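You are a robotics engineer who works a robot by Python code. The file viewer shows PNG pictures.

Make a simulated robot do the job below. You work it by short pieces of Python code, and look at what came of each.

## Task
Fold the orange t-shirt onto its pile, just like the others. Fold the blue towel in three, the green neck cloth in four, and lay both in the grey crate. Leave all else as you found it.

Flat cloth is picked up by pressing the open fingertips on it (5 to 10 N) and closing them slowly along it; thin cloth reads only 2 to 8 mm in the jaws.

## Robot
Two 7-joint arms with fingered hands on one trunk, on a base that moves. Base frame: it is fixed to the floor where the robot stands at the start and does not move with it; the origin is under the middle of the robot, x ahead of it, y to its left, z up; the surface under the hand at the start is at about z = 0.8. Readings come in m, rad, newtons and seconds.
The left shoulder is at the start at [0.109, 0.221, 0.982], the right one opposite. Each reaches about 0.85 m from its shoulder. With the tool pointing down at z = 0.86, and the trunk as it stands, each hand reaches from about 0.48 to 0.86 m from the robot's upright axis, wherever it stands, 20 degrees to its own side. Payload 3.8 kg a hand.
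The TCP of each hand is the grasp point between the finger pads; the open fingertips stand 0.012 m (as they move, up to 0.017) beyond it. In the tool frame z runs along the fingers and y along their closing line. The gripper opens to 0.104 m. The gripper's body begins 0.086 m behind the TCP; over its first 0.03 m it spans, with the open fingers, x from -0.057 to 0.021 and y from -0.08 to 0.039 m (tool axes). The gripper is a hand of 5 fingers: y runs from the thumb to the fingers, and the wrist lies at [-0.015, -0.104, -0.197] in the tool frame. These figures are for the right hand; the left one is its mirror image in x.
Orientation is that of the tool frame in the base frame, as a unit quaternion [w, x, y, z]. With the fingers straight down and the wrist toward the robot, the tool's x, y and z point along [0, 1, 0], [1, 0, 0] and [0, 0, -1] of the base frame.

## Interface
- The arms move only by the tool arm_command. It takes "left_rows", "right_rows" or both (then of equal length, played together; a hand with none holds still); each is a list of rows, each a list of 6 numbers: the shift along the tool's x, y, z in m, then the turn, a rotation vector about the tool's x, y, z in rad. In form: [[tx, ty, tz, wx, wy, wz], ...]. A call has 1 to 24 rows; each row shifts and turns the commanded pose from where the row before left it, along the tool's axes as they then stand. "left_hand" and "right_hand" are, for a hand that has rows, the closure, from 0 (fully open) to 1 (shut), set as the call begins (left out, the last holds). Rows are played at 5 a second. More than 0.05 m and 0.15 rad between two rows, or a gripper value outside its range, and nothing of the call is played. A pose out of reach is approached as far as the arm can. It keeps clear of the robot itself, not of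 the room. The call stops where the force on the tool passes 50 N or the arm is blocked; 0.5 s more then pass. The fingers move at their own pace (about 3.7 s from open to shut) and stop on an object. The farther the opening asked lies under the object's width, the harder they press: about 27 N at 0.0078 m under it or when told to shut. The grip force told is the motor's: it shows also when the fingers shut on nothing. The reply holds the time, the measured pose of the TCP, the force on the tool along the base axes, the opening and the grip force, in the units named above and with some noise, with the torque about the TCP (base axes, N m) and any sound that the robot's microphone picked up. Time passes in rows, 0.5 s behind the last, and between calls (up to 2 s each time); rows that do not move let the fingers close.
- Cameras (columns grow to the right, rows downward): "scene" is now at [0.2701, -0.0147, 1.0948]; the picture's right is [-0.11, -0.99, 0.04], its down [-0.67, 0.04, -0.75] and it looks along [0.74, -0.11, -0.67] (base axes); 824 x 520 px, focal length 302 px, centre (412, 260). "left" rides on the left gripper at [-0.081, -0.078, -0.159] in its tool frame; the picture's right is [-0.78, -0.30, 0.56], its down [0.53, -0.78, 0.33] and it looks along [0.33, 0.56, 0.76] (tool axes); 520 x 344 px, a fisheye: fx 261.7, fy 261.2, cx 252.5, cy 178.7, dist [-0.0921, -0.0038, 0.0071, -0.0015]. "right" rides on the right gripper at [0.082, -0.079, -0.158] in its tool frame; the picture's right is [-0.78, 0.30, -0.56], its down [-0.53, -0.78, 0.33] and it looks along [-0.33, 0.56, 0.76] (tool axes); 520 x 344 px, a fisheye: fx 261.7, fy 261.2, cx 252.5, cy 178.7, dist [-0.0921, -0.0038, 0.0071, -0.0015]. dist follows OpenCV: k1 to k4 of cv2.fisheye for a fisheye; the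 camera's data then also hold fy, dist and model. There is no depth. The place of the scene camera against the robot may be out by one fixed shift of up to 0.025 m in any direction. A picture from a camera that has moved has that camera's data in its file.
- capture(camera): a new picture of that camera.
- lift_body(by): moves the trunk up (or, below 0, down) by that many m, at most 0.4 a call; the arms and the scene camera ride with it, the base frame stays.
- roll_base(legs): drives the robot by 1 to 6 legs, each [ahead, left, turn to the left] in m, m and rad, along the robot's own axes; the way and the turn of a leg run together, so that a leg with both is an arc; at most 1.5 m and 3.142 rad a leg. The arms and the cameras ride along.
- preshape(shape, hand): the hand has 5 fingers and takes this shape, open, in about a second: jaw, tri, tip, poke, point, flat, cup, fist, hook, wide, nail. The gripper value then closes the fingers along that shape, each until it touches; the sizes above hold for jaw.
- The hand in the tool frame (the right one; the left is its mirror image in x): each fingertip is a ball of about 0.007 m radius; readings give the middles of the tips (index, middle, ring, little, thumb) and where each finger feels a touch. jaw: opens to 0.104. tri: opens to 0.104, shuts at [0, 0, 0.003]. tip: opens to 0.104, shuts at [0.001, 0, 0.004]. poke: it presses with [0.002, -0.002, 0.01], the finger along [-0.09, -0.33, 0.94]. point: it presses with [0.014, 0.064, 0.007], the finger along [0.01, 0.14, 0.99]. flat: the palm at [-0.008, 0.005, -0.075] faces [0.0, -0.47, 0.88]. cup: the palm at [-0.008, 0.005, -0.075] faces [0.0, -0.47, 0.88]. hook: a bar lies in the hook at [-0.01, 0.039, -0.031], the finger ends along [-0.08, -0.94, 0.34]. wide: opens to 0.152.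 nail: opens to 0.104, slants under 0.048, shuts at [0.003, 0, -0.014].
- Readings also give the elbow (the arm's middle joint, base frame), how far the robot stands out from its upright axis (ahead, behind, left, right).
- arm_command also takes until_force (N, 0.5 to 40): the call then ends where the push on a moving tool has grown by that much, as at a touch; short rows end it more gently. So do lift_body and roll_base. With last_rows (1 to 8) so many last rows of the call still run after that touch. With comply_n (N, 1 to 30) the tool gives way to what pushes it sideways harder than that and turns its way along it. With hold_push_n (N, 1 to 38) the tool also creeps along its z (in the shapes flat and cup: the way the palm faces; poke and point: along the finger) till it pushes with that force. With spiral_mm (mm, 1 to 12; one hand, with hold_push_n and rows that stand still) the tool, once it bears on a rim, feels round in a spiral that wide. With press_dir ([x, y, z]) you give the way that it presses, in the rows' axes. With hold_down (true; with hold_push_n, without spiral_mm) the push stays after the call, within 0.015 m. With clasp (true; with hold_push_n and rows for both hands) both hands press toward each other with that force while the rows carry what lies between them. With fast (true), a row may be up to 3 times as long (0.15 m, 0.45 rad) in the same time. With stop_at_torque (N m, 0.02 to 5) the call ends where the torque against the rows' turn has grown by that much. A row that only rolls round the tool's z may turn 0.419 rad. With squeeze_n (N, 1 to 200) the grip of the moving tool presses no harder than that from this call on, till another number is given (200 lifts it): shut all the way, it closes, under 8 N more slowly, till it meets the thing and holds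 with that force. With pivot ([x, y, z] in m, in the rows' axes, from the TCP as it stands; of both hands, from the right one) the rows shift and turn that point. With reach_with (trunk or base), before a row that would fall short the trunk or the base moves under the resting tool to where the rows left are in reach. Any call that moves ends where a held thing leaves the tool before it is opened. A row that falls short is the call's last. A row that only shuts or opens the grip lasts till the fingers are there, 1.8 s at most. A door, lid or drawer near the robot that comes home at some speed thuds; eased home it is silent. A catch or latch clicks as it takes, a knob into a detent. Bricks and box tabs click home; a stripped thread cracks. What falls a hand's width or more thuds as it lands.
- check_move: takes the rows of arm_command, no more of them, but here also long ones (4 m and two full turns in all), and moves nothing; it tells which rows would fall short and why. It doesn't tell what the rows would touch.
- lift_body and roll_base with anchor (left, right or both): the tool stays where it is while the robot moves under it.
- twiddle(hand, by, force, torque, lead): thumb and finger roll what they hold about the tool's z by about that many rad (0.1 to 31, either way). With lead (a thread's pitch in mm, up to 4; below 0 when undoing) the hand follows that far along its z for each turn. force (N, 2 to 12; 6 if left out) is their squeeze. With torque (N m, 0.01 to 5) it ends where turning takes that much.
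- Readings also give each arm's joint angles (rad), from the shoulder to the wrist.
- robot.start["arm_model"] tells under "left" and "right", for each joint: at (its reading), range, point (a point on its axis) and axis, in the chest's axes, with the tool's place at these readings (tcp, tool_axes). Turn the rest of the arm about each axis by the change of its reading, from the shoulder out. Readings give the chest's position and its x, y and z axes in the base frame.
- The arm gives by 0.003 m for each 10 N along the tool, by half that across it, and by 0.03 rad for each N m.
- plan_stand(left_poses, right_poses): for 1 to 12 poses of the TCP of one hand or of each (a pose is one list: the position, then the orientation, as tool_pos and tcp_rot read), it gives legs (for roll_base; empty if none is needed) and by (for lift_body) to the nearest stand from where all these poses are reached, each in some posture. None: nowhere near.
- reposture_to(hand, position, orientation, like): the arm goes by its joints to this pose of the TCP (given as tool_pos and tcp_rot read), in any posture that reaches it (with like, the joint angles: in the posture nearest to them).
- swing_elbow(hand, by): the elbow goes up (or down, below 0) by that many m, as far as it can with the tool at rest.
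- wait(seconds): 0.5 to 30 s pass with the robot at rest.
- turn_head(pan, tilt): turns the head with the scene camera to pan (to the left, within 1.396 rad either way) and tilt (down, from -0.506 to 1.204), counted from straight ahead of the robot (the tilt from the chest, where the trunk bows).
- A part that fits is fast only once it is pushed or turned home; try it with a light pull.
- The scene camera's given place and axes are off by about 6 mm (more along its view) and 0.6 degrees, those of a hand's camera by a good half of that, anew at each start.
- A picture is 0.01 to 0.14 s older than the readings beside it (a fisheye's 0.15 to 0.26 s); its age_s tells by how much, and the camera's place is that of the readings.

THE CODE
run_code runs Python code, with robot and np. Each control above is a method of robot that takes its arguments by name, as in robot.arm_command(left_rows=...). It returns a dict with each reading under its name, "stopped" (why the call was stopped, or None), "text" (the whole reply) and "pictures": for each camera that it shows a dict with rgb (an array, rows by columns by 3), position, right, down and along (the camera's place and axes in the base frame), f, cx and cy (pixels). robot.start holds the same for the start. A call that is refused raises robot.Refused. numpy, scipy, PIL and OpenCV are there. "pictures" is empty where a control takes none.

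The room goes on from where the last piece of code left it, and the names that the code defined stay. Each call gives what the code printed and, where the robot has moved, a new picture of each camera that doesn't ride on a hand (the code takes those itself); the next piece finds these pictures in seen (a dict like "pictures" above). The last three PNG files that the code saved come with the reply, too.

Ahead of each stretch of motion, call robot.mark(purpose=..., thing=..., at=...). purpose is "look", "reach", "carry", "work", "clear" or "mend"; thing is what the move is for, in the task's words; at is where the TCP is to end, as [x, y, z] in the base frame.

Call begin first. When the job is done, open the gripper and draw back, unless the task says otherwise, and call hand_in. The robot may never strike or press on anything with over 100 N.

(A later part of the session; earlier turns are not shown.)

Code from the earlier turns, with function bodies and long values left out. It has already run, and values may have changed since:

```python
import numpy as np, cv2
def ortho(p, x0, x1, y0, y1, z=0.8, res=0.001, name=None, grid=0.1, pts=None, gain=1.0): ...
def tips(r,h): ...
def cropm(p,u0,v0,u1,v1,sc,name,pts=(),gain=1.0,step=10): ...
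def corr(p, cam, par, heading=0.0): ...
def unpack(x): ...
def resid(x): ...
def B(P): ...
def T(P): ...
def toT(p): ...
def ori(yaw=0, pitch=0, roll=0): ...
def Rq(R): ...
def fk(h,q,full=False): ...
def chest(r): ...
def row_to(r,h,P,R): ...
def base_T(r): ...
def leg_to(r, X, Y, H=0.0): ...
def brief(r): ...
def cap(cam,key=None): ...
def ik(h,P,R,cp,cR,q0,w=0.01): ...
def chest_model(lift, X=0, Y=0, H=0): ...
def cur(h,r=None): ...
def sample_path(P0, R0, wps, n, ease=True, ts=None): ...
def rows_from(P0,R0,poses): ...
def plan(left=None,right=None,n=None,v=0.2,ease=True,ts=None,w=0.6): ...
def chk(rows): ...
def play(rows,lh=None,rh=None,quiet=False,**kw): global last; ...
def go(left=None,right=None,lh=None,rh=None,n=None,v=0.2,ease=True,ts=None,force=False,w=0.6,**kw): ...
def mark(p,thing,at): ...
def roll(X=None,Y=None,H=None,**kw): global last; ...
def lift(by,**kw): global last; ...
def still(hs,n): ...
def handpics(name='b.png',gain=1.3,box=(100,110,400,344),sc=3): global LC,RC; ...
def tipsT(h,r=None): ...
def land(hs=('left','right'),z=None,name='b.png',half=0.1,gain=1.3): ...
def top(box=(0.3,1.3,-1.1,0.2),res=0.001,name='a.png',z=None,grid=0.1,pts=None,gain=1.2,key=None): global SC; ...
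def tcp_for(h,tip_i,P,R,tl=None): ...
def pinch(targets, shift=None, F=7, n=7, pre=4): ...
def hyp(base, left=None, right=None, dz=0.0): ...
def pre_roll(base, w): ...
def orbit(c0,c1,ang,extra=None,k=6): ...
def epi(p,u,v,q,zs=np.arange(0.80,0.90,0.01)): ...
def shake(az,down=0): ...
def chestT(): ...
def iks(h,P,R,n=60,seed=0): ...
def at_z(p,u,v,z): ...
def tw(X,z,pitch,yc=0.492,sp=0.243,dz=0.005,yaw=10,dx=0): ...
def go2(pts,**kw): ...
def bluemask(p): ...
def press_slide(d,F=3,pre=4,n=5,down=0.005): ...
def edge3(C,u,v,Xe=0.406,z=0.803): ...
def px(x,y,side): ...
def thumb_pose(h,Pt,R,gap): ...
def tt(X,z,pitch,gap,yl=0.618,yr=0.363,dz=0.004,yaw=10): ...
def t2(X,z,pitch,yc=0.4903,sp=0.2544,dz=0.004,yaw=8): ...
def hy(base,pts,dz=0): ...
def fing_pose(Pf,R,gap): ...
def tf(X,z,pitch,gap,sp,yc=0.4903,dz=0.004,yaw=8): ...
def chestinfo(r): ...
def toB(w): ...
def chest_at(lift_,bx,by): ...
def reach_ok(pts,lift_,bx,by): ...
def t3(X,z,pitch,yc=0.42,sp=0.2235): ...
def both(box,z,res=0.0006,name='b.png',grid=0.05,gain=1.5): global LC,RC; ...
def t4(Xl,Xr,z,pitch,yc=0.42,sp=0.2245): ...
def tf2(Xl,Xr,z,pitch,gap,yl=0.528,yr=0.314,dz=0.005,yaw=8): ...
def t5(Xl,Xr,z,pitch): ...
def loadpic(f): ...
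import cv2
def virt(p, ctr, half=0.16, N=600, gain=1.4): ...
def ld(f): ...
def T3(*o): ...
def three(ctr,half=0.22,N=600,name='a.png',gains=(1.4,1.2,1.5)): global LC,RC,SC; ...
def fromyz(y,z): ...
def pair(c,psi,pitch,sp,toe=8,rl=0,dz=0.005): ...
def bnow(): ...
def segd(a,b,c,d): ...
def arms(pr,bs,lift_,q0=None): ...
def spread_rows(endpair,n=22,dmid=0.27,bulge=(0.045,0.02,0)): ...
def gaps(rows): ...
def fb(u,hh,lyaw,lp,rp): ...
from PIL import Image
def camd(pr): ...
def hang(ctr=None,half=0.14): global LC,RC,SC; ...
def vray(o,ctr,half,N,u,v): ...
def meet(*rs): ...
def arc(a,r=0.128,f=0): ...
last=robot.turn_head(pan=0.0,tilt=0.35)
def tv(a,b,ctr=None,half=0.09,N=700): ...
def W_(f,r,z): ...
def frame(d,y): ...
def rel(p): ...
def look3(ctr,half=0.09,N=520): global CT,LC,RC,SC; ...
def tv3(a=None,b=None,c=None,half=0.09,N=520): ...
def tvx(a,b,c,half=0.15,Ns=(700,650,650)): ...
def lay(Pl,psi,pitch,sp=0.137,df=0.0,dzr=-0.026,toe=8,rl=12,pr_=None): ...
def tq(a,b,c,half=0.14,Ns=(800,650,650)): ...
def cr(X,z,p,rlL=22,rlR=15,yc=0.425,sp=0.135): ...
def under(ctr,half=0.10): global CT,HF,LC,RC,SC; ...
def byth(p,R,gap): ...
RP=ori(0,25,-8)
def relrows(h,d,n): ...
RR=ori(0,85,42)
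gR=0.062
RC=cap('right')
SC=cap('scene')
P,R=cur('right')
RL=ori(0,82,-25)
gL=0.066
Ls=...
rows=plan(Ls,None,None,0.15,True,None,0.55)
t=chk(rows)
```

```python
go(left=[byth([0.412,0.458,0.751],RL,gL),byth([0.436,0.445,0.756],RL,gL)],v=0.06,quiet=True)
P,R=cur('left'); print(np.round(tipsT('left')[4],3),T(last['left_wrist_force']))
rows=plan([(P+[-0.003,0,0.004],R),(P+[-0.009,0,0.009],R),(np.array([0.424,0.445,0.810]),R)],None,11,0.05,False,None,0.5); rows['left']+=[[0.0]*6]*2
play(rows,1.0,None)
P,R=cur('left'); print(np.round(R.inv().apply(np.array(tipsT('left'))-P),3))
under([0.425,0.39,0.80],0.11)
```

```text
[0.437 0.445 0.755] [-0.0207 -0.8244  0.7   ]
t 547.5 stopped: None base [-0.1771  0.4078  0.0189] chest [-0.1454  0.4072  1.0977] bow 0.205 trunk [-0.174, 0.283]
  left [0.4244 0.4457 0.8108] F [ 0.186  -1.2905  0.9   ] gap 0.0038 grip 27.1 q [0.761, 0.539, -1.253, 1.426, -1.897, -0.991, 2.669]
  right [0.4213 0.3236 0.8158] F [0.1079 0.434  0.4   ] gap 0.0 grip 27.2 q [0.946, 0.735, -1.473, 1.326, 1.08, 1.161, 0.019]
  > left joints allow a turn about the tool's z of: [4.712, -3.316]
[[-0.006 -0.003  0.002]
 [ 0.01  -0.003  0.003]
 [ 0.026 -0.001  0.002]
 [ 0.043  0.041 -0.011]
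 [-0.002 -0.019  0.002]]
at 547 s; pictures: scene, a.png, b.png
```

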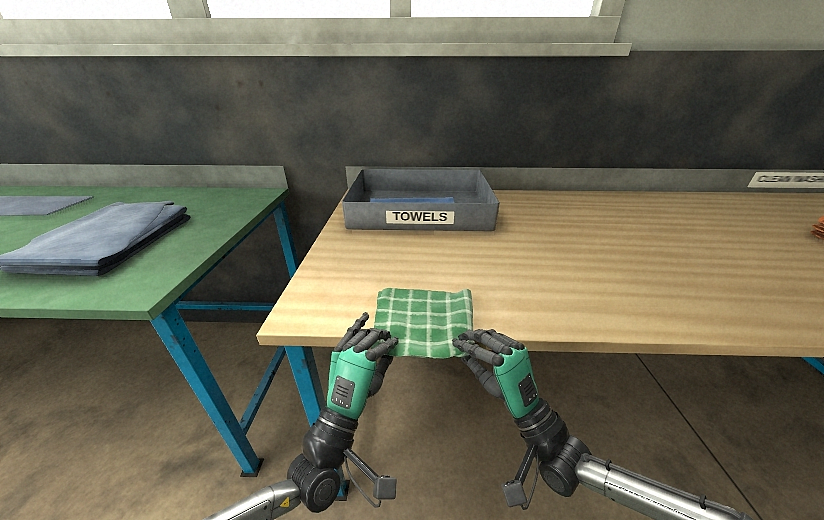

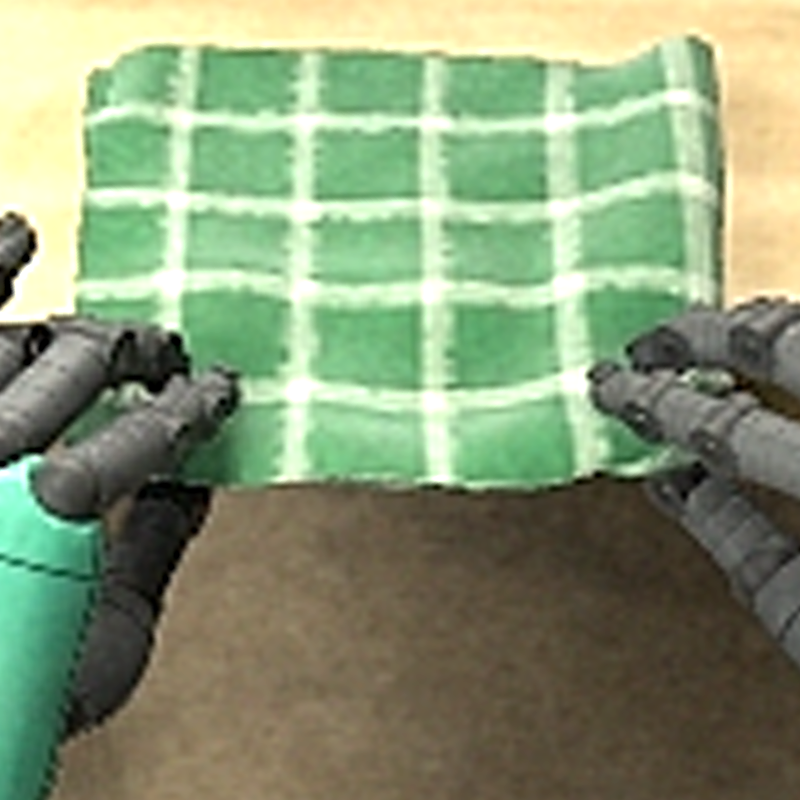

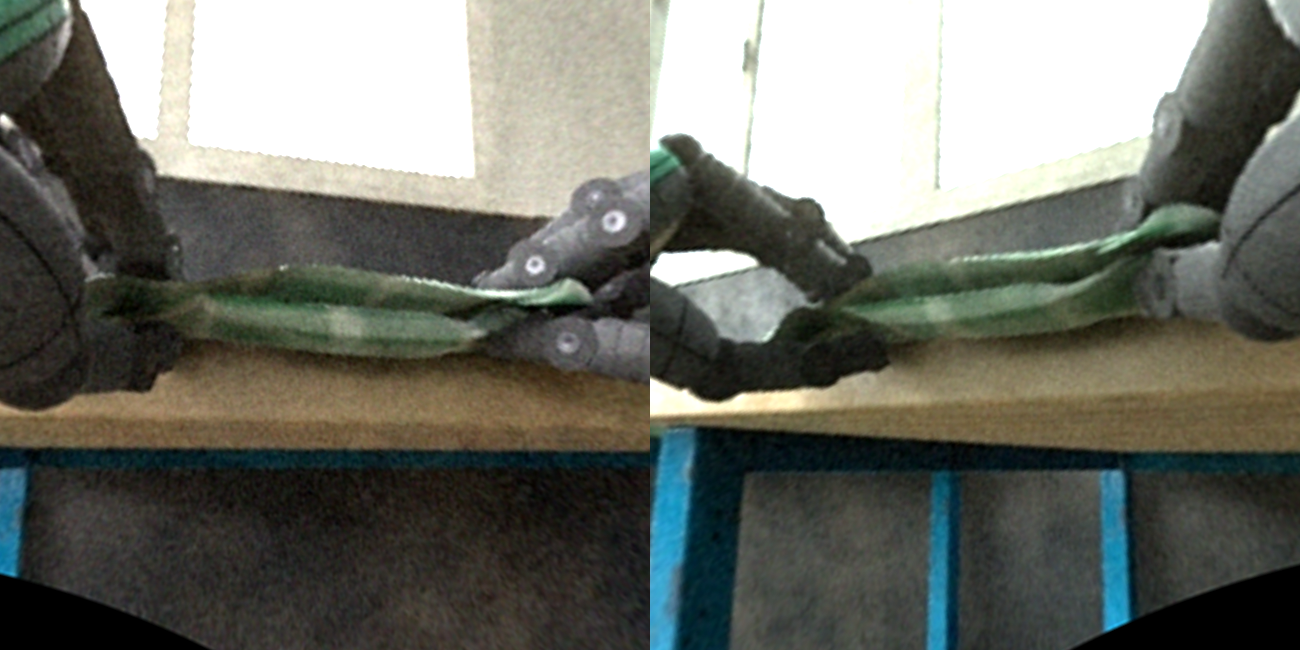

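```python
def hp(X,z,p,rl=25,rr=42,yc=0.385,sp=0.126,dz=0.003): return (np.array([X+0.002,yc+sp/2,z]),ori(0,p,-rl)),(np.array([X-0.001,yc-sp/2,z+dz]),ori(0,p,rr))
for rr in (42,47,52):
    U=[hp(0.432,0.845,80,sp=0.124),hp(0.465,0.90,70,rr=rr),hp(0.51,0.97,58,rr=rr,yc=0.395),hp(0.545,1.04,50,rr=rr,yc=0.41),hp(0.555,1.10,48,rr=40,yc=0.42)]
    rows=plan([u[0] for u in U],[u[1] for u in U],24,0.1,True,None,0.4)
    print(rr,chk(rows)[:200])
    b=bnow(); dX=0.22-b[0]
    C=[hp(1.10-dX,1.03,54,rr=38,yc=0.42),hp(1.095-dX,0.985,52,rr=38,yc=0.42),hp(1.04-dX,0.93,32,rr=35,yc=0.42),hp(0.99-dX,0.875,14,rr=30,yc=0.42),hp(0.955-dX,0.842,2,rr=25,yc=0.42)]
    print('   ',hyp(b,[u[0] for u in U+C],[u[1] for u in U+C])[:260])
```

```text
42 every row is in reach
    right hand would fall short: row 6, 7 (row 6: the arm is stretched; short by 0.005 m and 0.0 rad; another posture of the arm reaches the last pose; with reach_with the robot looks for a place from which the rows are in reach)
47 every row is in reach
    right hand would fall short: row 6, 7 (row 6: the arm is stretched; short by 0.005 m and 0.0 rad; another posture of the arm reaches the last pose; with reach_with the robot looks for a place from which the rows are in reach)
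52 every row is in reach
    right hand would fall short: row 6, 7 (row 6: the arm is stretched; short by 0.005 m and 0.0 rad; another posture of the arm reaches the last pose; with reach_with the robot looks for a place from which the rows are in reach)
at 550 s; pictures: scene
```

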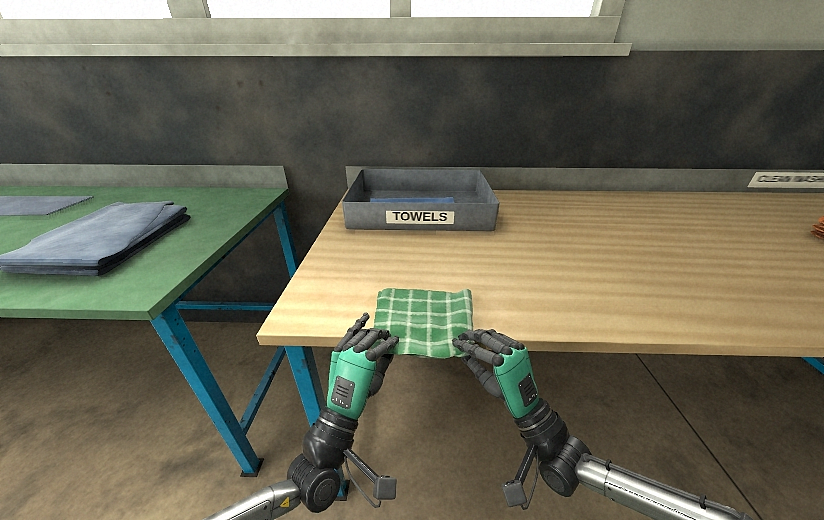

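```python
rr=45
U=[hp(0.432,0.845,80,sp=0.124),hp(0.465,0.90,70,rr=rr),hp(0.51,0.97,58,rr=rr,yc=0.395),hp(0.545,1.04,50,rr=rr,yc=0.41),hp(0.555,1.10,48,rr=38,yc=0.42)]
rows=plan([u[0] for u in U],[u[1] for u in U],24,0.1,True,None,0.4); t=chk(rows); print(t,gaps(rows))
mark('carry','green neck cloth',[0.555,0.42,1.10])
if 'every row' in t: play(rows)
hang(half=0.15)
```

```text
every row is in reach [0.123 0.123 0.124 0.124 0.125 0.125 0.126 0.126 0.126 0.126 0.126 0.126 0.126 0.126 0.126 0.126 0.126 0.126 0.126 0.126 0.126 0.126 0.126 0.126]
t 556.5 stopped: None base [-0.1771  0.4078  0.0189] chest [-0.1459  0.4073  1.0992] bow 0.204 trunk [-0.174, 0.283]
  left [0.5562 0.4823 1.1   ] F [ 0.7865 -4.4353 -0.3   ] gap 0.0 grip 26.8 q [1.667, 0.702, -1.295, 1.599, 0.326, -0.557, 1.41]
  right [0.5552 0.3577 1.1035] F [-0.1894  4.0564  0.1   ] gap 0.0 grip 27.0 q [2.178, 0.731, -2.023, 1.571, 2.798, 0.321, -0.483]
  > left joints allow a turn about the tool's z of: [1.92, -2.618]
  > right joints allow a turn about the tool's z of: [0.0, -0.175]
at 556 s; pictures: scene, b.png, a.png
```

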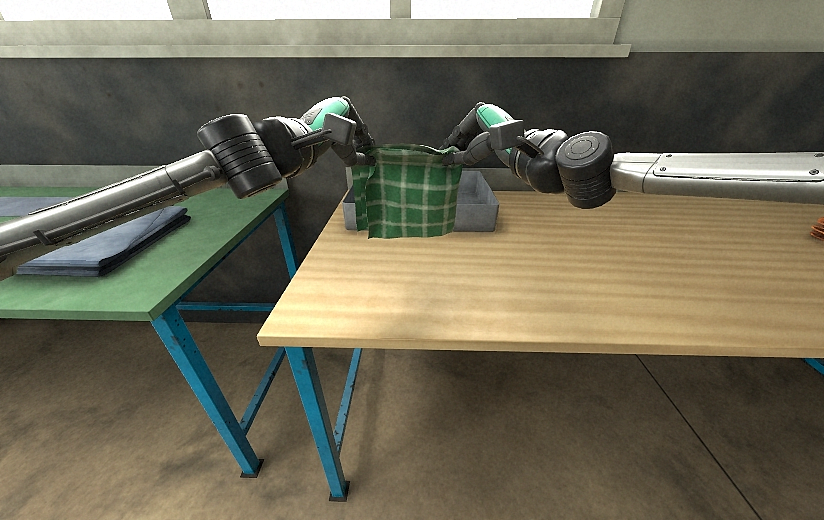

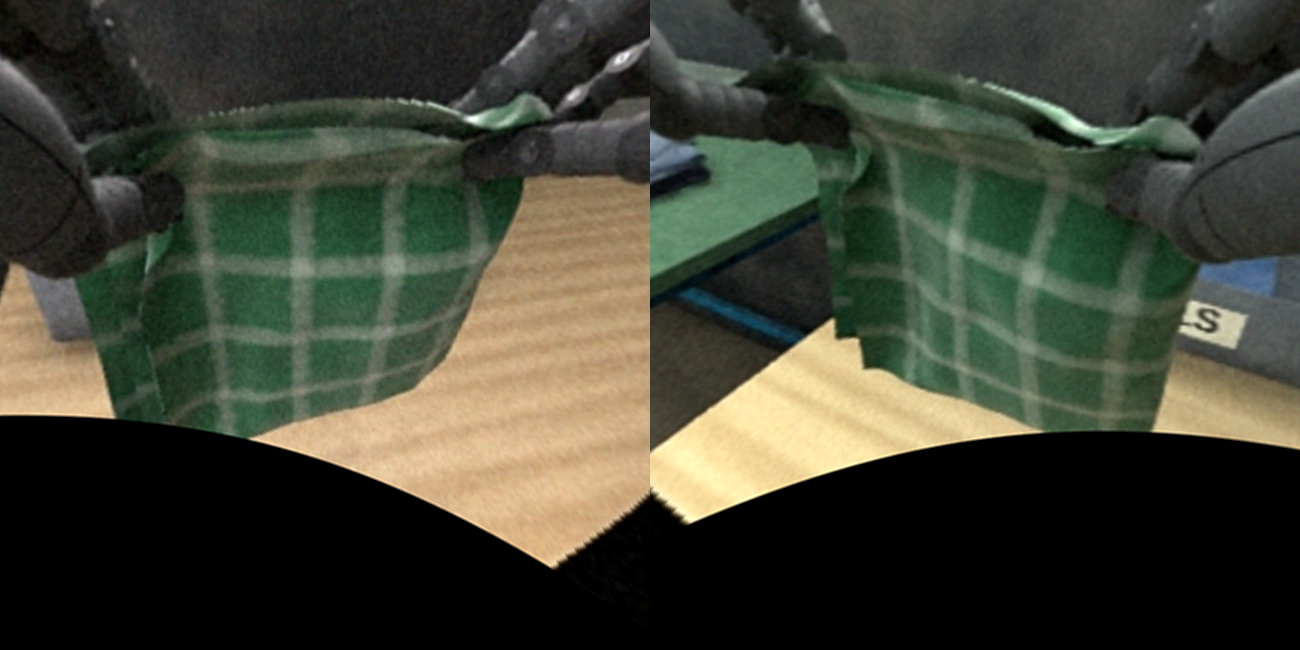

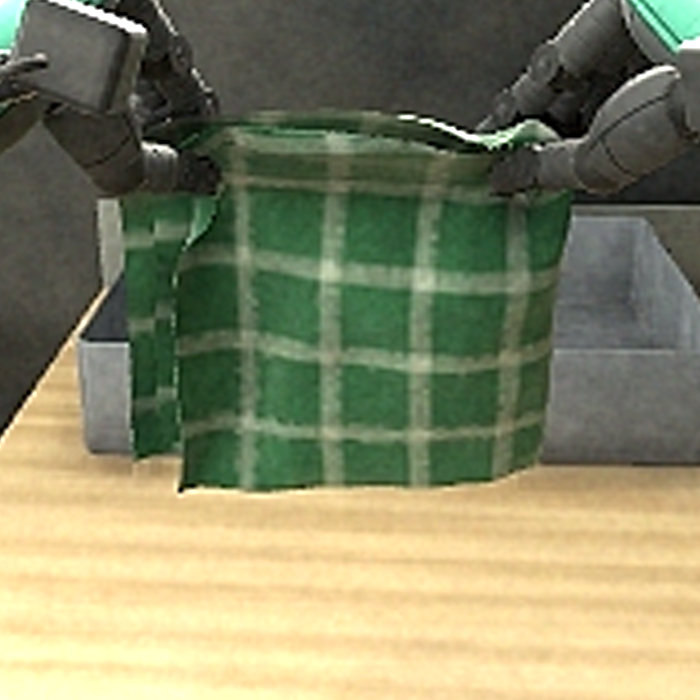

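```python
b=bnow(); print(b)
def crate_path(yc=0.425,rrs=(34,32,32,30,26),Xt=1.10,Xe=0.955,sp=0.123):
    return [hp(Xt,1.04,55,rr=rrs[0],yc=yc,sp=sp,rl=22),hp(Xt-0.005,0.99,53,rr=rrs[1],yc=yc,sp=sp,rl=22),hp(Xt-0.055,0.94,34,rr=rrs[2],yc=yc,sp=sp,rl=22),hp(Xe+0.04,0.885,16,rr=rrs[3],yc=yc,sp=sp,rl=20),hp(Xe,0.842,3,rr=rrs[4],yc=yc,sp=sp,rl=18)]
for bx in (0.22,0.23):
  for rrs in ((34,32,32,30,26),(28,28,30,30,26),(38,38,38,36,32)):
    print(bx,rrs,hy((bx,0.415,0),crate_path(rrs=rrs))[:230])
```

```text
(np.float64(-0.1771207555203914), np.float64(0.4077830403092872), np.float64(1.0835483178704526))
0.22 (34, 32, 32, 30, 26) every row is in reach
0.22 (28, 28, 30, 30, 26) every row is in reach
0.22 (38, 38, 38, 36, 32) right hand would fall short: row 1, 2 (row 1: the arm is stretched; short by 0.008 m and 0.0 rad; another posture of the arm reaches the last pose; with reach_with the robot looks for a place from which the rows are in reach)
0.23 (34, 32, 32, 30, 26) every row is in reach
0.23 (28, 28, 30, 30, 26) every row is in reach
0.23 (38, 38, 38, 36, 32) every row is in reach
at 558 s; pictures: scene
```

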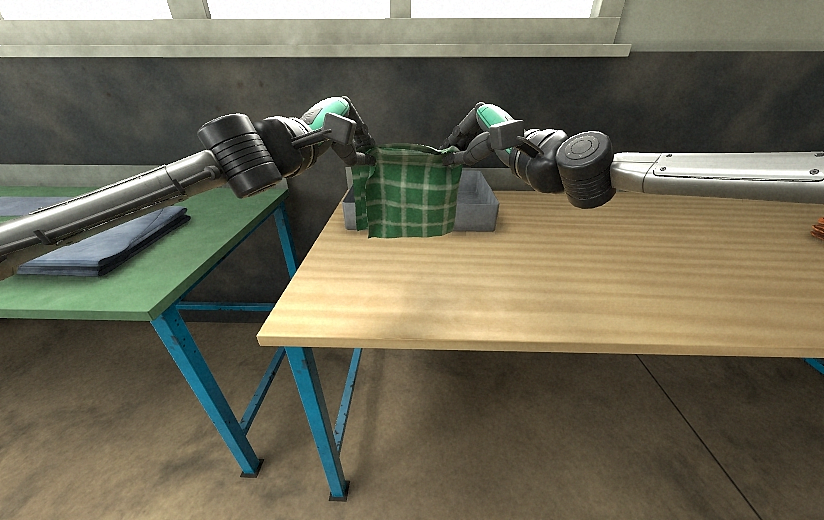

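```python
mark('carry','green neck cloth',[0.955,0.425,1.10])
roll(X=0.222,Y=0.415,H=0.0)
SC=cap('scene'); ortho(SC,0.80,1.28,0.12,0.68,z=0.817,res=0.0007,name='a.png',grid=0.05,gain=1.3)
LC=cap('left');RC=cap('right'); c=(cur('left')[0]+cur('right')[0])/2-[0,0,0.10]
Image.fromarray(np.hstack([virt(LC,c,0.17,650,1.6),virt(RC,c,0.17,650,1.6)])).save('b.png')
```

```text
t 562.4 stopped: None base [0.2269 0.4171 0.0029] chest [0.2555 0.4155 1.0988] bow 0.204 trunk [-0.175, 0.282]
  left [0.9596 0.476  1.0992] F [ 0.7428 -4.2401  0.1   ] gap 0.0 grip 26.8 q [1.669, 0.702, -1.295, 1.597, 0.328, -0.557, 1.408]
  right [0.9558 0.3512 1.1024] F [-0.07    3.9806  0.3   ] gap 0.0 grip 27.0 q [2.18, 0.73, -2.025, 1.571, 2.8, 0.321, -0.485]
at 563 s; pictures: scene, a.png, b.png
```

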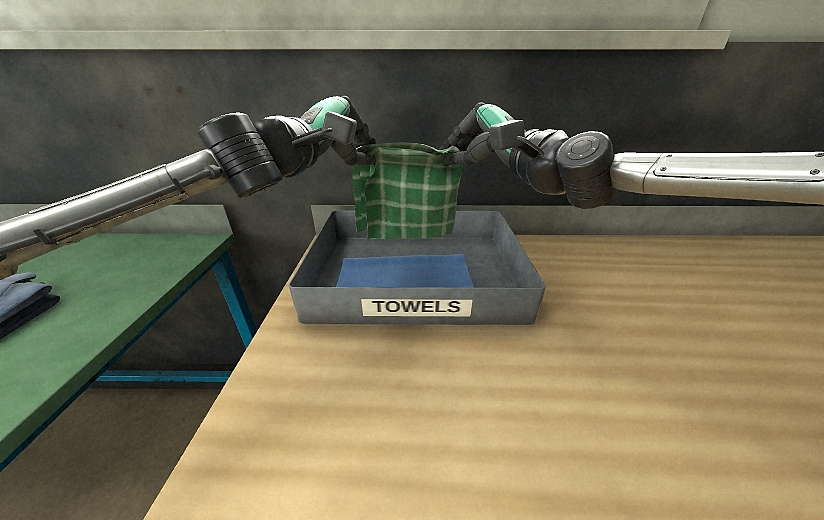

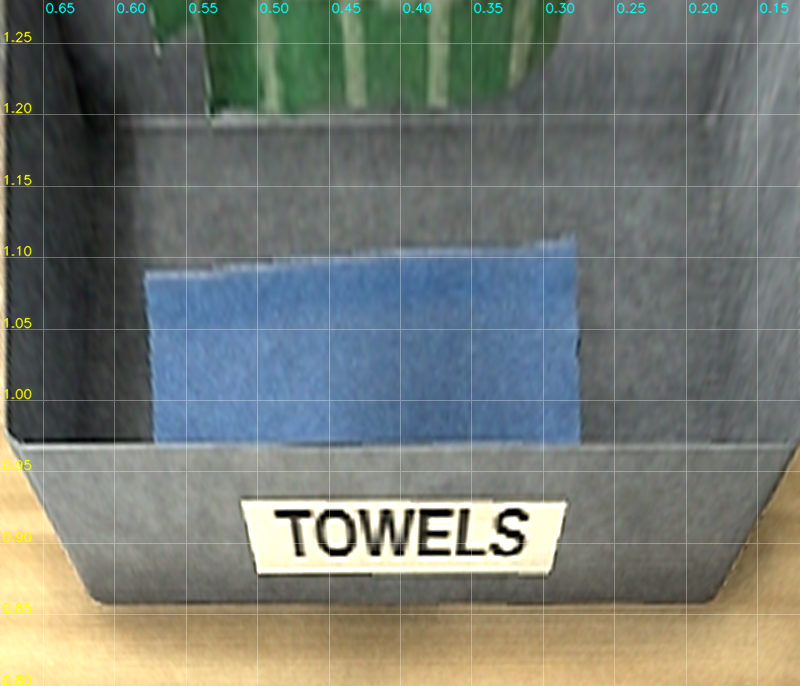

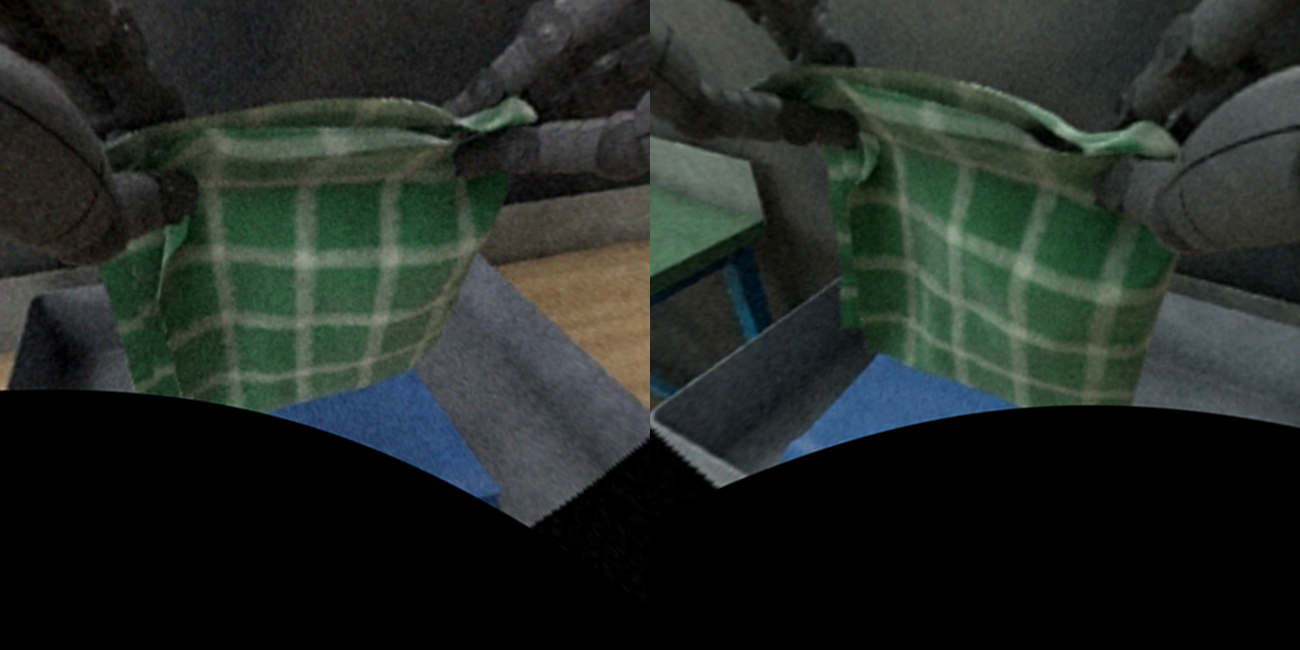

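```python
yc=0.424
A=[hp(1.04,1.085,52,rr=35,rl=23,yc=0.42,sp=0.123),hp(1.103,1.015,55,rr=32,rl=22,yc=yc,sp=0.122)]
Bp=[hp(1.10,0.978,53,rr=32,rl=22,yc=yc,sp=0.122),hp(1.058,0.945,36,rr=32,rl=22,yc=yc,sp=0.122),hp(1.013,0.90,20,rr=30,rl=21,yc=yc,sp=0.122),hp(0.975,0.863,8,rr=28,rl=20,yc=yc,sp=0.122),hp(0.95,0.842,1,rr=26,rl=18,yc=yc,sp=0.122)]
print(hyp(bnow(),[u[0] for u in A+Bp],[u[1] for u in A+Bp])[:300])
rows=plan([u[0] for u in A],[u[1] for u in A],12,0.08,True,None,0.4); t=chk(rows); print(t,gaps(rows))
mark('carry','green neck cloth',[0.95,yc,0.842])
if 'every row' in t: play(rows)
hang(half=0.16)
```

```text
every row is in reach
every row is in reach [0.125 0.124 0.124 0.124 0.123 0.123 0.123 0.123 0.122 0.122 0.122 0.122]
t 567.5 stopped: None base [0.2268 0.4171 0.0029] chest [0.255  0.4155 1.099 ] bow 0.203 trunk [-0.175, 0.282]
  left [1.1045 0.4844 1.0156] F [ 0.2721 -0.7589  0.5   ] gap 0.0 grip 27.3 q [1.489, 0.12, -0.876, 0.567, -0.204, -0.009, 1.283]
  right [1.1018 0.3621 1.019 ] F [-0.0551  0.705  -0.1   ] gap 0.0 grip 26.9 q [1.52, -0.033, -0.279, 0.298, 2.072, -0.335, -1.475]
  > left joints allow a turn about the tool's z of: [0.175, -1.047]
  > right joints allow a turn about the tool's z of: [0.0, 0.0]
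at 568 s; pictures: scene, b.png, a.png
```

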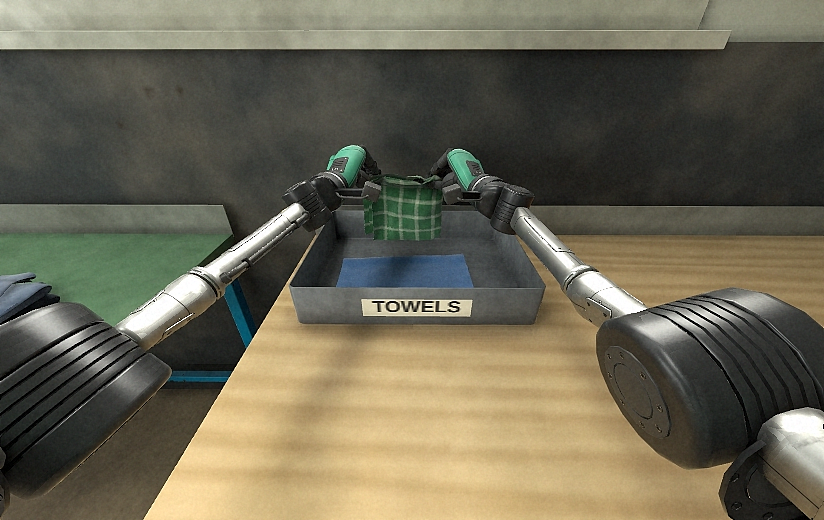

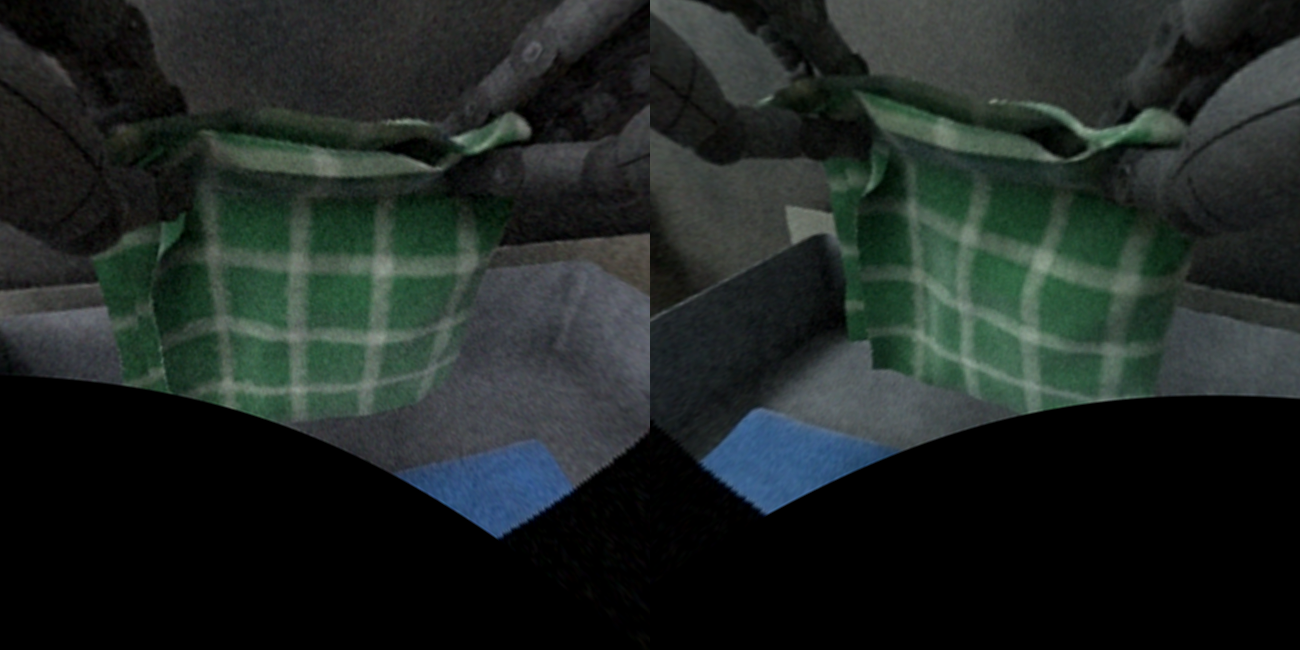

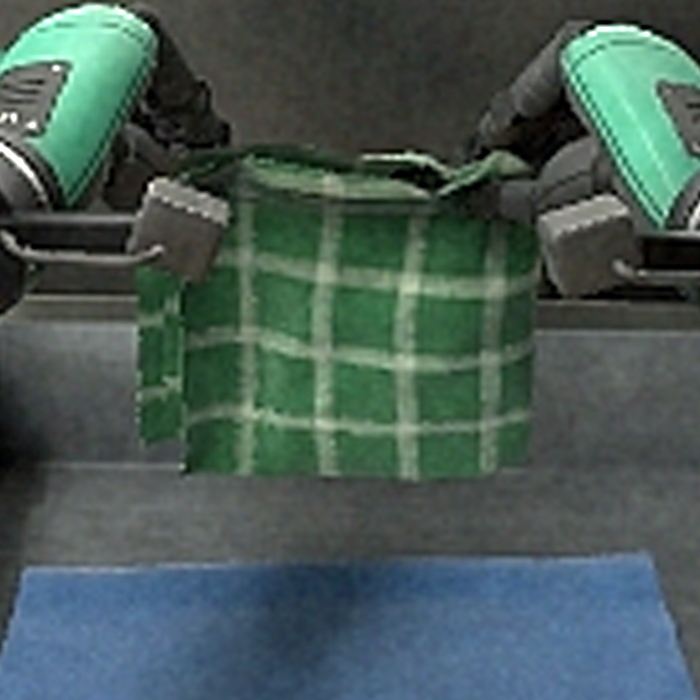

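```python
CT=(cur('left')[0]+cur('right')[0])/2-[0,0,0.09]
for nm,a,b,c in (('near-left',(185,472),None,(222,368)),('far-left',(141,443),None,(198,340)),('l9',(245,473),None,(275,382)),('l7',(410,480),(365,415),(380,412)),('l6',(488,472),(420,402),None),('towel FL',(23,571),None,(105,410)),('towel FR',(648,553),(535,440),None)):
    print(nm,tq(a,b,c,half=0.16,Ns=(700,650,650)))
print(T(last['left_elbow']),T(last['right_elbow']))
```

```text
near-left (array([1.126, 0.507, 0.854]), 0.0037)
far-left (array([1.132, 0.528, 0.867]), 0.0038)
l9 (array([1.144, 0.478, 0.842]), 0.0008)
l7 (array([1.119, 0.396, 0.855]), 0.0087)
l6 (array([1.113, 0.359, 0.858]), 0.0027)
towel FL (array([1.088, 0.581, 0.821]), 0.0046)
towel FR (array([1.095, 0.282, 0.825]), 0.0027)
[0.579  0.6509 1.0258] [0.5834 0.2136 1.0441]
at 568 s; pictures: none, as the robot has not moved
```

```python
Bp=[hp(1.10,0.976,53,rr=32,rl=22,yc=yc,sp=0.122),hp(1.056,0.945,36,rr=32,rl=22,yc=yc,sp=0.122),hp(1.012,0.902,20,rr=29,rl=21,yc=yc,sp=0.122),hp(0.974,0.865,7,rr=26,rl=19,yc=yc,sp=0.122),hp(0.951,0.843,1,rr=23,rl=17,yc=yc,sp=0.122)]
rows=plan([u[0] for u in Bp],[u[1] for u in Bp],24,0.08,True,None,0.4); t=chk(rows); print(t,gaps(rows),[camd(u) for u in Bp])
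if 'every row' in t:
    play({h:rows[h][:19] for h in rows},quiet=True); print(last['stopped'],cur('left')[0],cur('right')[0],T(last['left_wrist_force']),T(last['right_wrist_force']))
    play({h:rows[h][19:] for h in rows},until_force=6)
both((0.87,1.17,0.26,0.60),0.822,res=0.0005,gain=1.8)
```

```text
every row is in reach [0.122 0.122 0.122 0.122 0.122 0.122 0.122 0.122 0.122 0.122 0.122 0.122 0.122 0.122 0.122 0.122 0.122 0.122 0.122 0.122 0.122 0.122 0.122 0.122] [0.121, 0.121, 0.108, 0.093, 0.078]
None [0.9835 0.4847 0.8729] [0.9811 0.3639 0.8758] [ 0.7187 -2.2986  0.    ] [0.2905 1.9094 0.1   ]
t 574.3 stopped: None base [0.2268 0.4171 0.0029] chest [0.2556 0.4156 1.098 ] bow 0.204 trunk [-0.175, 0.282]
  left [0.9521 0.485  0.8436] F [ 1.2618 -2.8945  0.    ] gap 0.0 grip 26.8 q [1.915, 0.379, -2.033, 1.093, 1.571, -0.597, 0.93]
  right [0.9495 0.3645 0.8459] F [0.6257 2.7016 0.8   ] gap 0.0 grip 27.0 q [2.145, 0.206, -2.553, 1.131, 2.311, -0.264, 0.705]
  > left joints allow a turn about the tool's z of: [0.873, -1.047]
  > right joints allow a turn about the tool's z of: [1.047, -1.047]
at 574 s; pictures: scene, b.png
```

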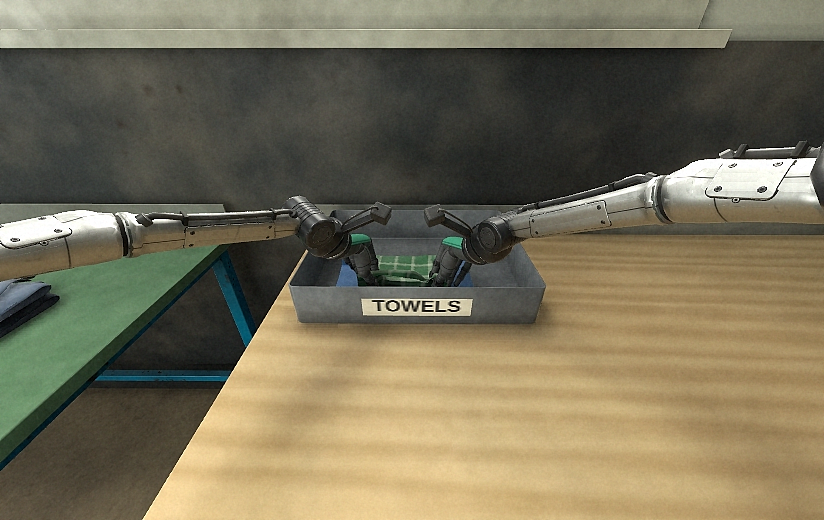

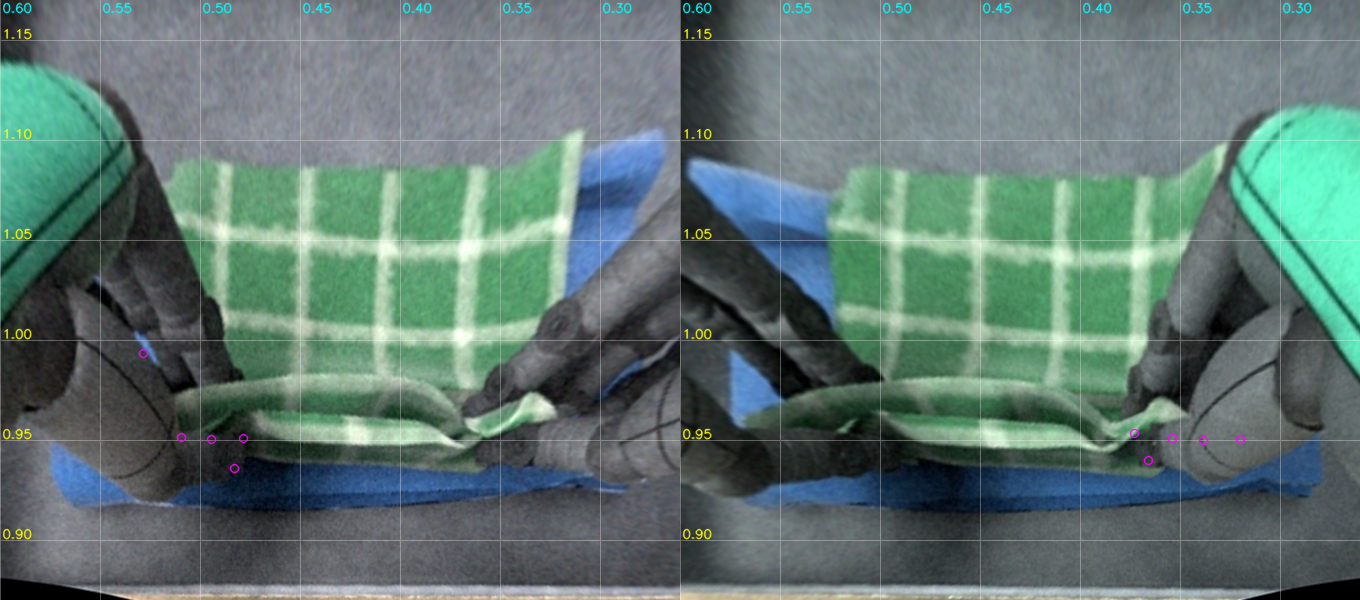

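```python
mark('clear','green neck cloth',[0.95,0.424,0.85])
play({'left':relrows('left',[-0.001,0,0.003],9),'right':relrows('right',[-0.001,0,0.003],9)},0.55,0.55)
both((0.87,1.17,0.26,0.60),0.825,res=0.0005,gain=1.8)
print(np.round(tipsT('left'),3),np.round(tipsT('right'),3))
```

```text
t 578.0 stopped: None base [0.2268 0.4171 0.0029] chest [0.2551 0.4154 1.0989] bow 0.203 trunk [-0.175, 0.282]
  left [0.951  0.4853 0.8467] F [ 0.7922 -0.3353 -0.1   ] gap 0.0462 grip 0.0 q [1.92, 0.384, -2.033, 1.101, 1.569, -0.6, 0.932]
  right [0.9483 0.3645 0.8481] F [ 0.2928  0.0654 -0.1   ] gap 0.0469 grip 0.0 q [2.075, 0.297, -2.367, 1.138, 1.955, -0.353, 0.895]
  > left joints allow a turn about the tool's z of: [1.047, -1.047]
  > right joints allow a turn about the tool's z of: [1.047, -1.047]
[[0.981 0.479 0.845]
 [0.982 0.494 0.84 ]
 [0.982 0.512 0.838]
 [0.984 0.53  0.847]
 [0.919 0.485 0.843]] [[0.98  0.371 0.848]
 [0.979 0.356 0.841]
 [0.98  0.34  0.837]
 [0.98  0.32  0.843]
 [0.916 0.366 0.845]]
at 578 s; pictures: scene, b.png
```

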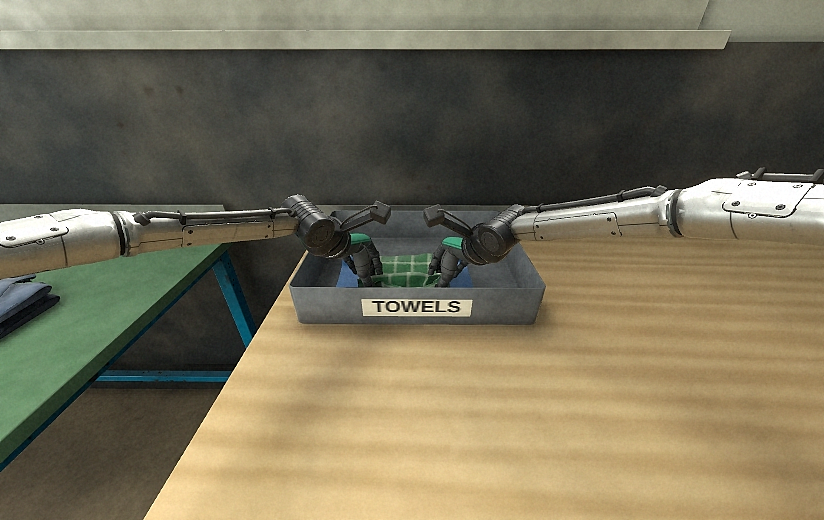

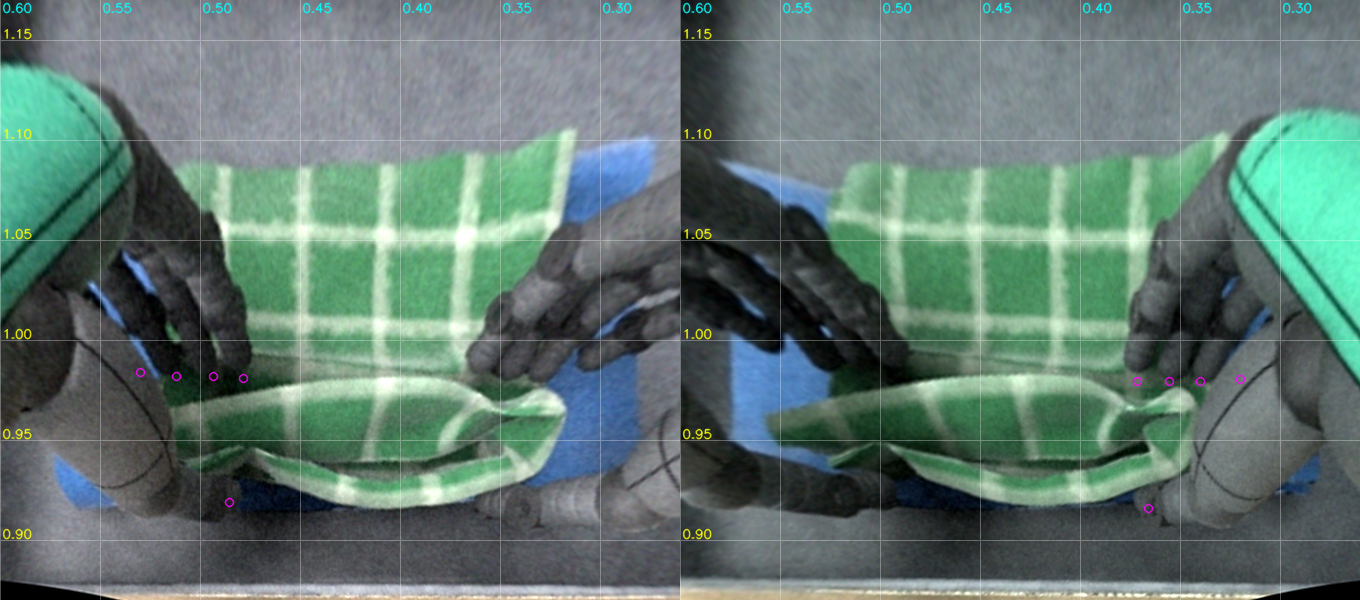

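```python
W=[hp(0.951,0.875,1,rr=23,rl=17,yc=yc,sp=0.128),hp(0.968,0.90,3,rr=22,rl=17,yc=yc,sp=0.128)]
go2(W,v=0.08,quiet=True)
both((0.87,1.17,0.26,0.60),0.825,res=0.0005,gain=1.8)
CT=np.array([0.96,0.424,0.84]); Image.fromarray(np.hstack([virt(LC,CT,0.12,650,2.0),virt(RC,CT,0.12,650,2.0)])).save('a.png')
```

```text
at 579 s; pictures: scene, b.png, a.png
```

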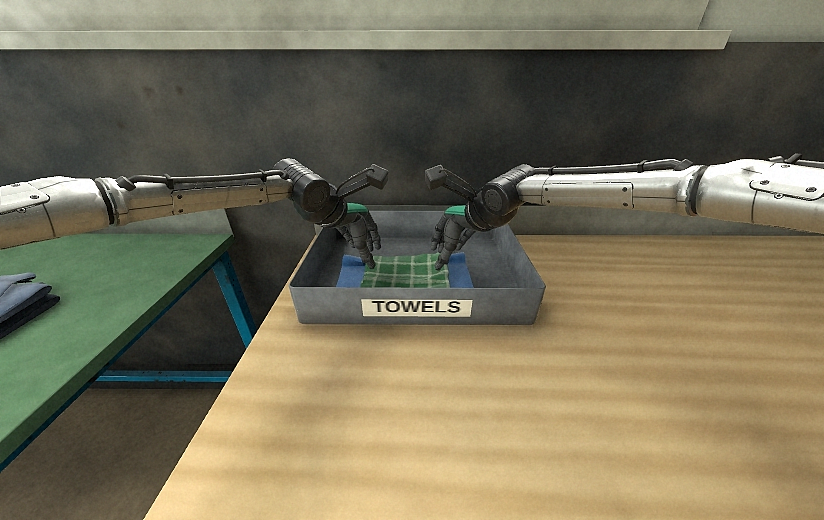

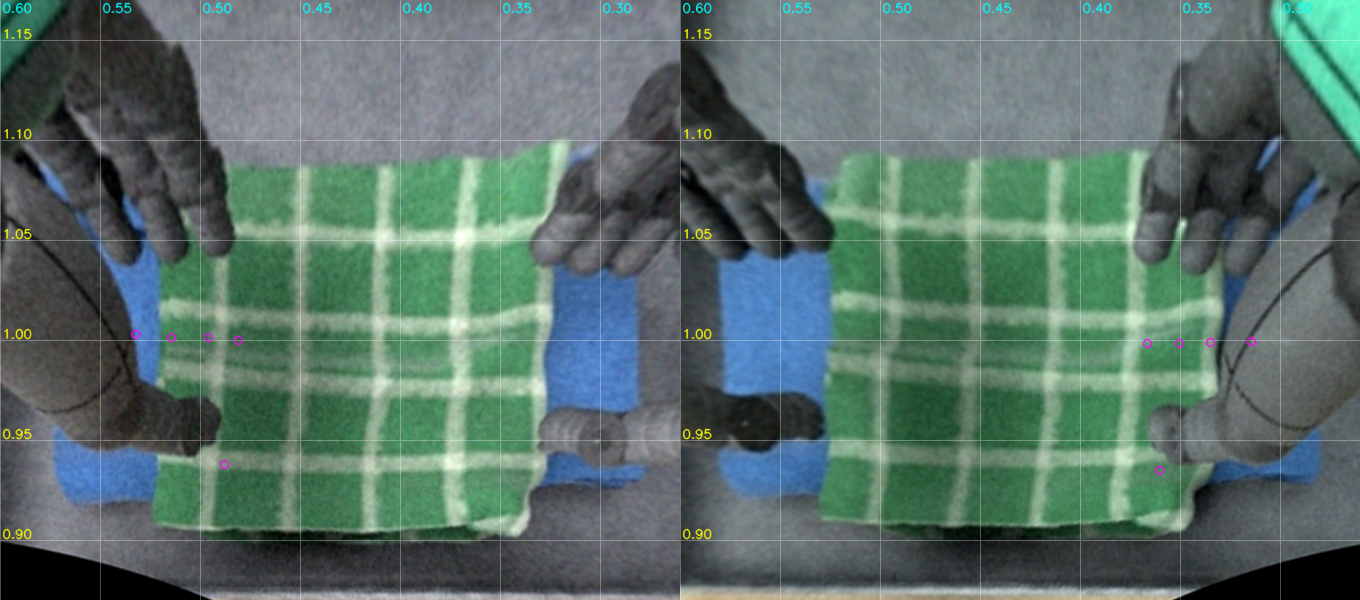

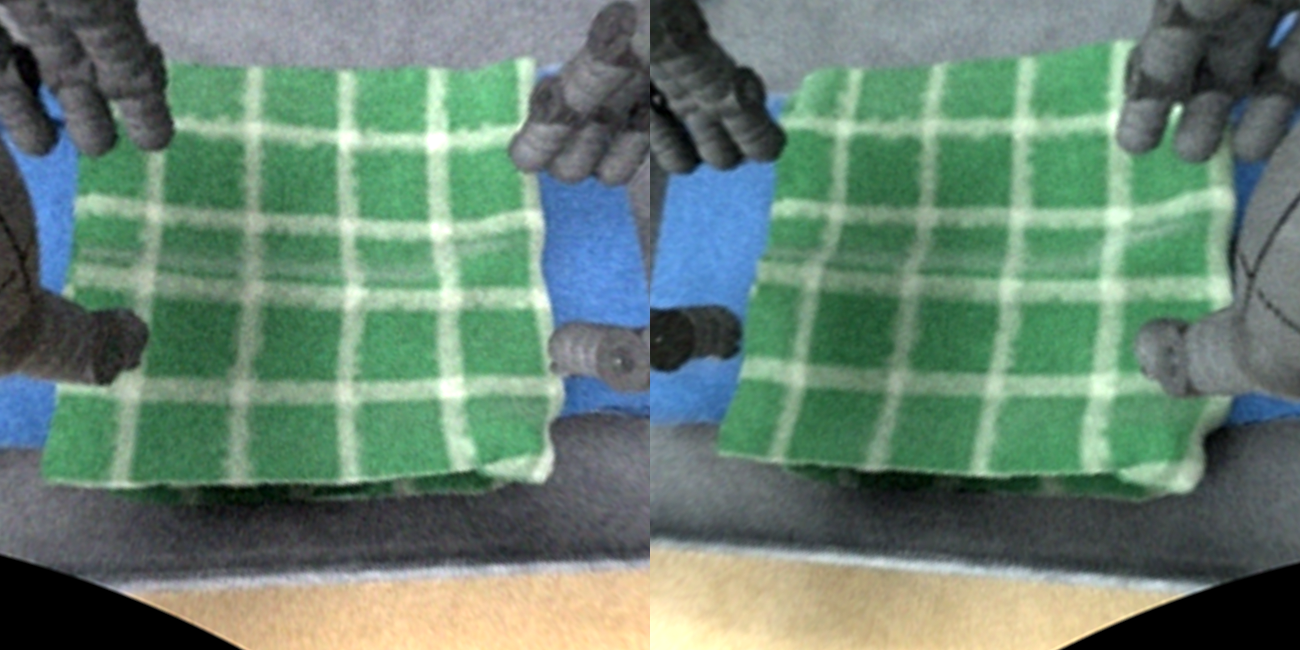

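```python
def t2(b,c,half=0.12):
    P,e=meet(vray(LC['position'],CT,half,650,*b),vray(RC['position'],CT,half,650,*c)); return np.round(P,3),round(float(e),4)
for b,c in (((254,70),(288,65)),((254,128),(283,125)),((252,217),(277,212)),((250,288),(264,283)),((243,393),(247,381)),((238,484),(228,467))): print('l8',t2(b,c))
for b,c in (((437,70),(473,43)),((437,139),(472,120)),((442,232),(470,215)),((447,297),(462,291)),((451,388),(454,383)),((463,468),(444,466))): print('l6',t2(b,c))
print('near-left',t2((43,480),(68,453)))
LC=cap('left');RC=cap('right')
Image.fromarray(np.hstack([cv2.resize(np.clip(LC['rgb']*1.8,0,255).astype(np.uint8),None,fx=1.5,fy=1.5),cv2.resize(np.clip(RC['rgb']*1.8,0,255).astype(np.uint8),None,fx=1.5,fy=1.5)])).save('a.png')
```

```text
l8 (array([1.078, 0.449, 0.836]), 0.0019)
l8 (array([1.049, 0.449, 0.834]), 0.0014)
l8 (array([1.012, 0.45 , 0.828]), 0.0015)
l8 (array([0.978, 0.451, 0.833]), 0.0012)
l8 (array([0.938, 0.454, 0.833]), 0.0017)
l8 (array([0.905, 0.456, 0.839]), 0.0017)
l6 (array([1.077, 0.37 , 0.843]), 0.0012)
l6 (array([1.047, 0.371, 0.834]), 0.0008)
l6 (array([1.006, 0.371, 0.83 ]), 0.0018)
l6 (array([0.974, 0.374, 0.835]), 0.0007)
l6 (array([0.938, 0.377, 0.836]), 0.0016)
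l6 (array([0.907, 0.38 , 0.848]), 0.0019)
near-left (array([0.908, 0.518, 0.842]), 0.0013)
at 579 s; pictures: a.png
```

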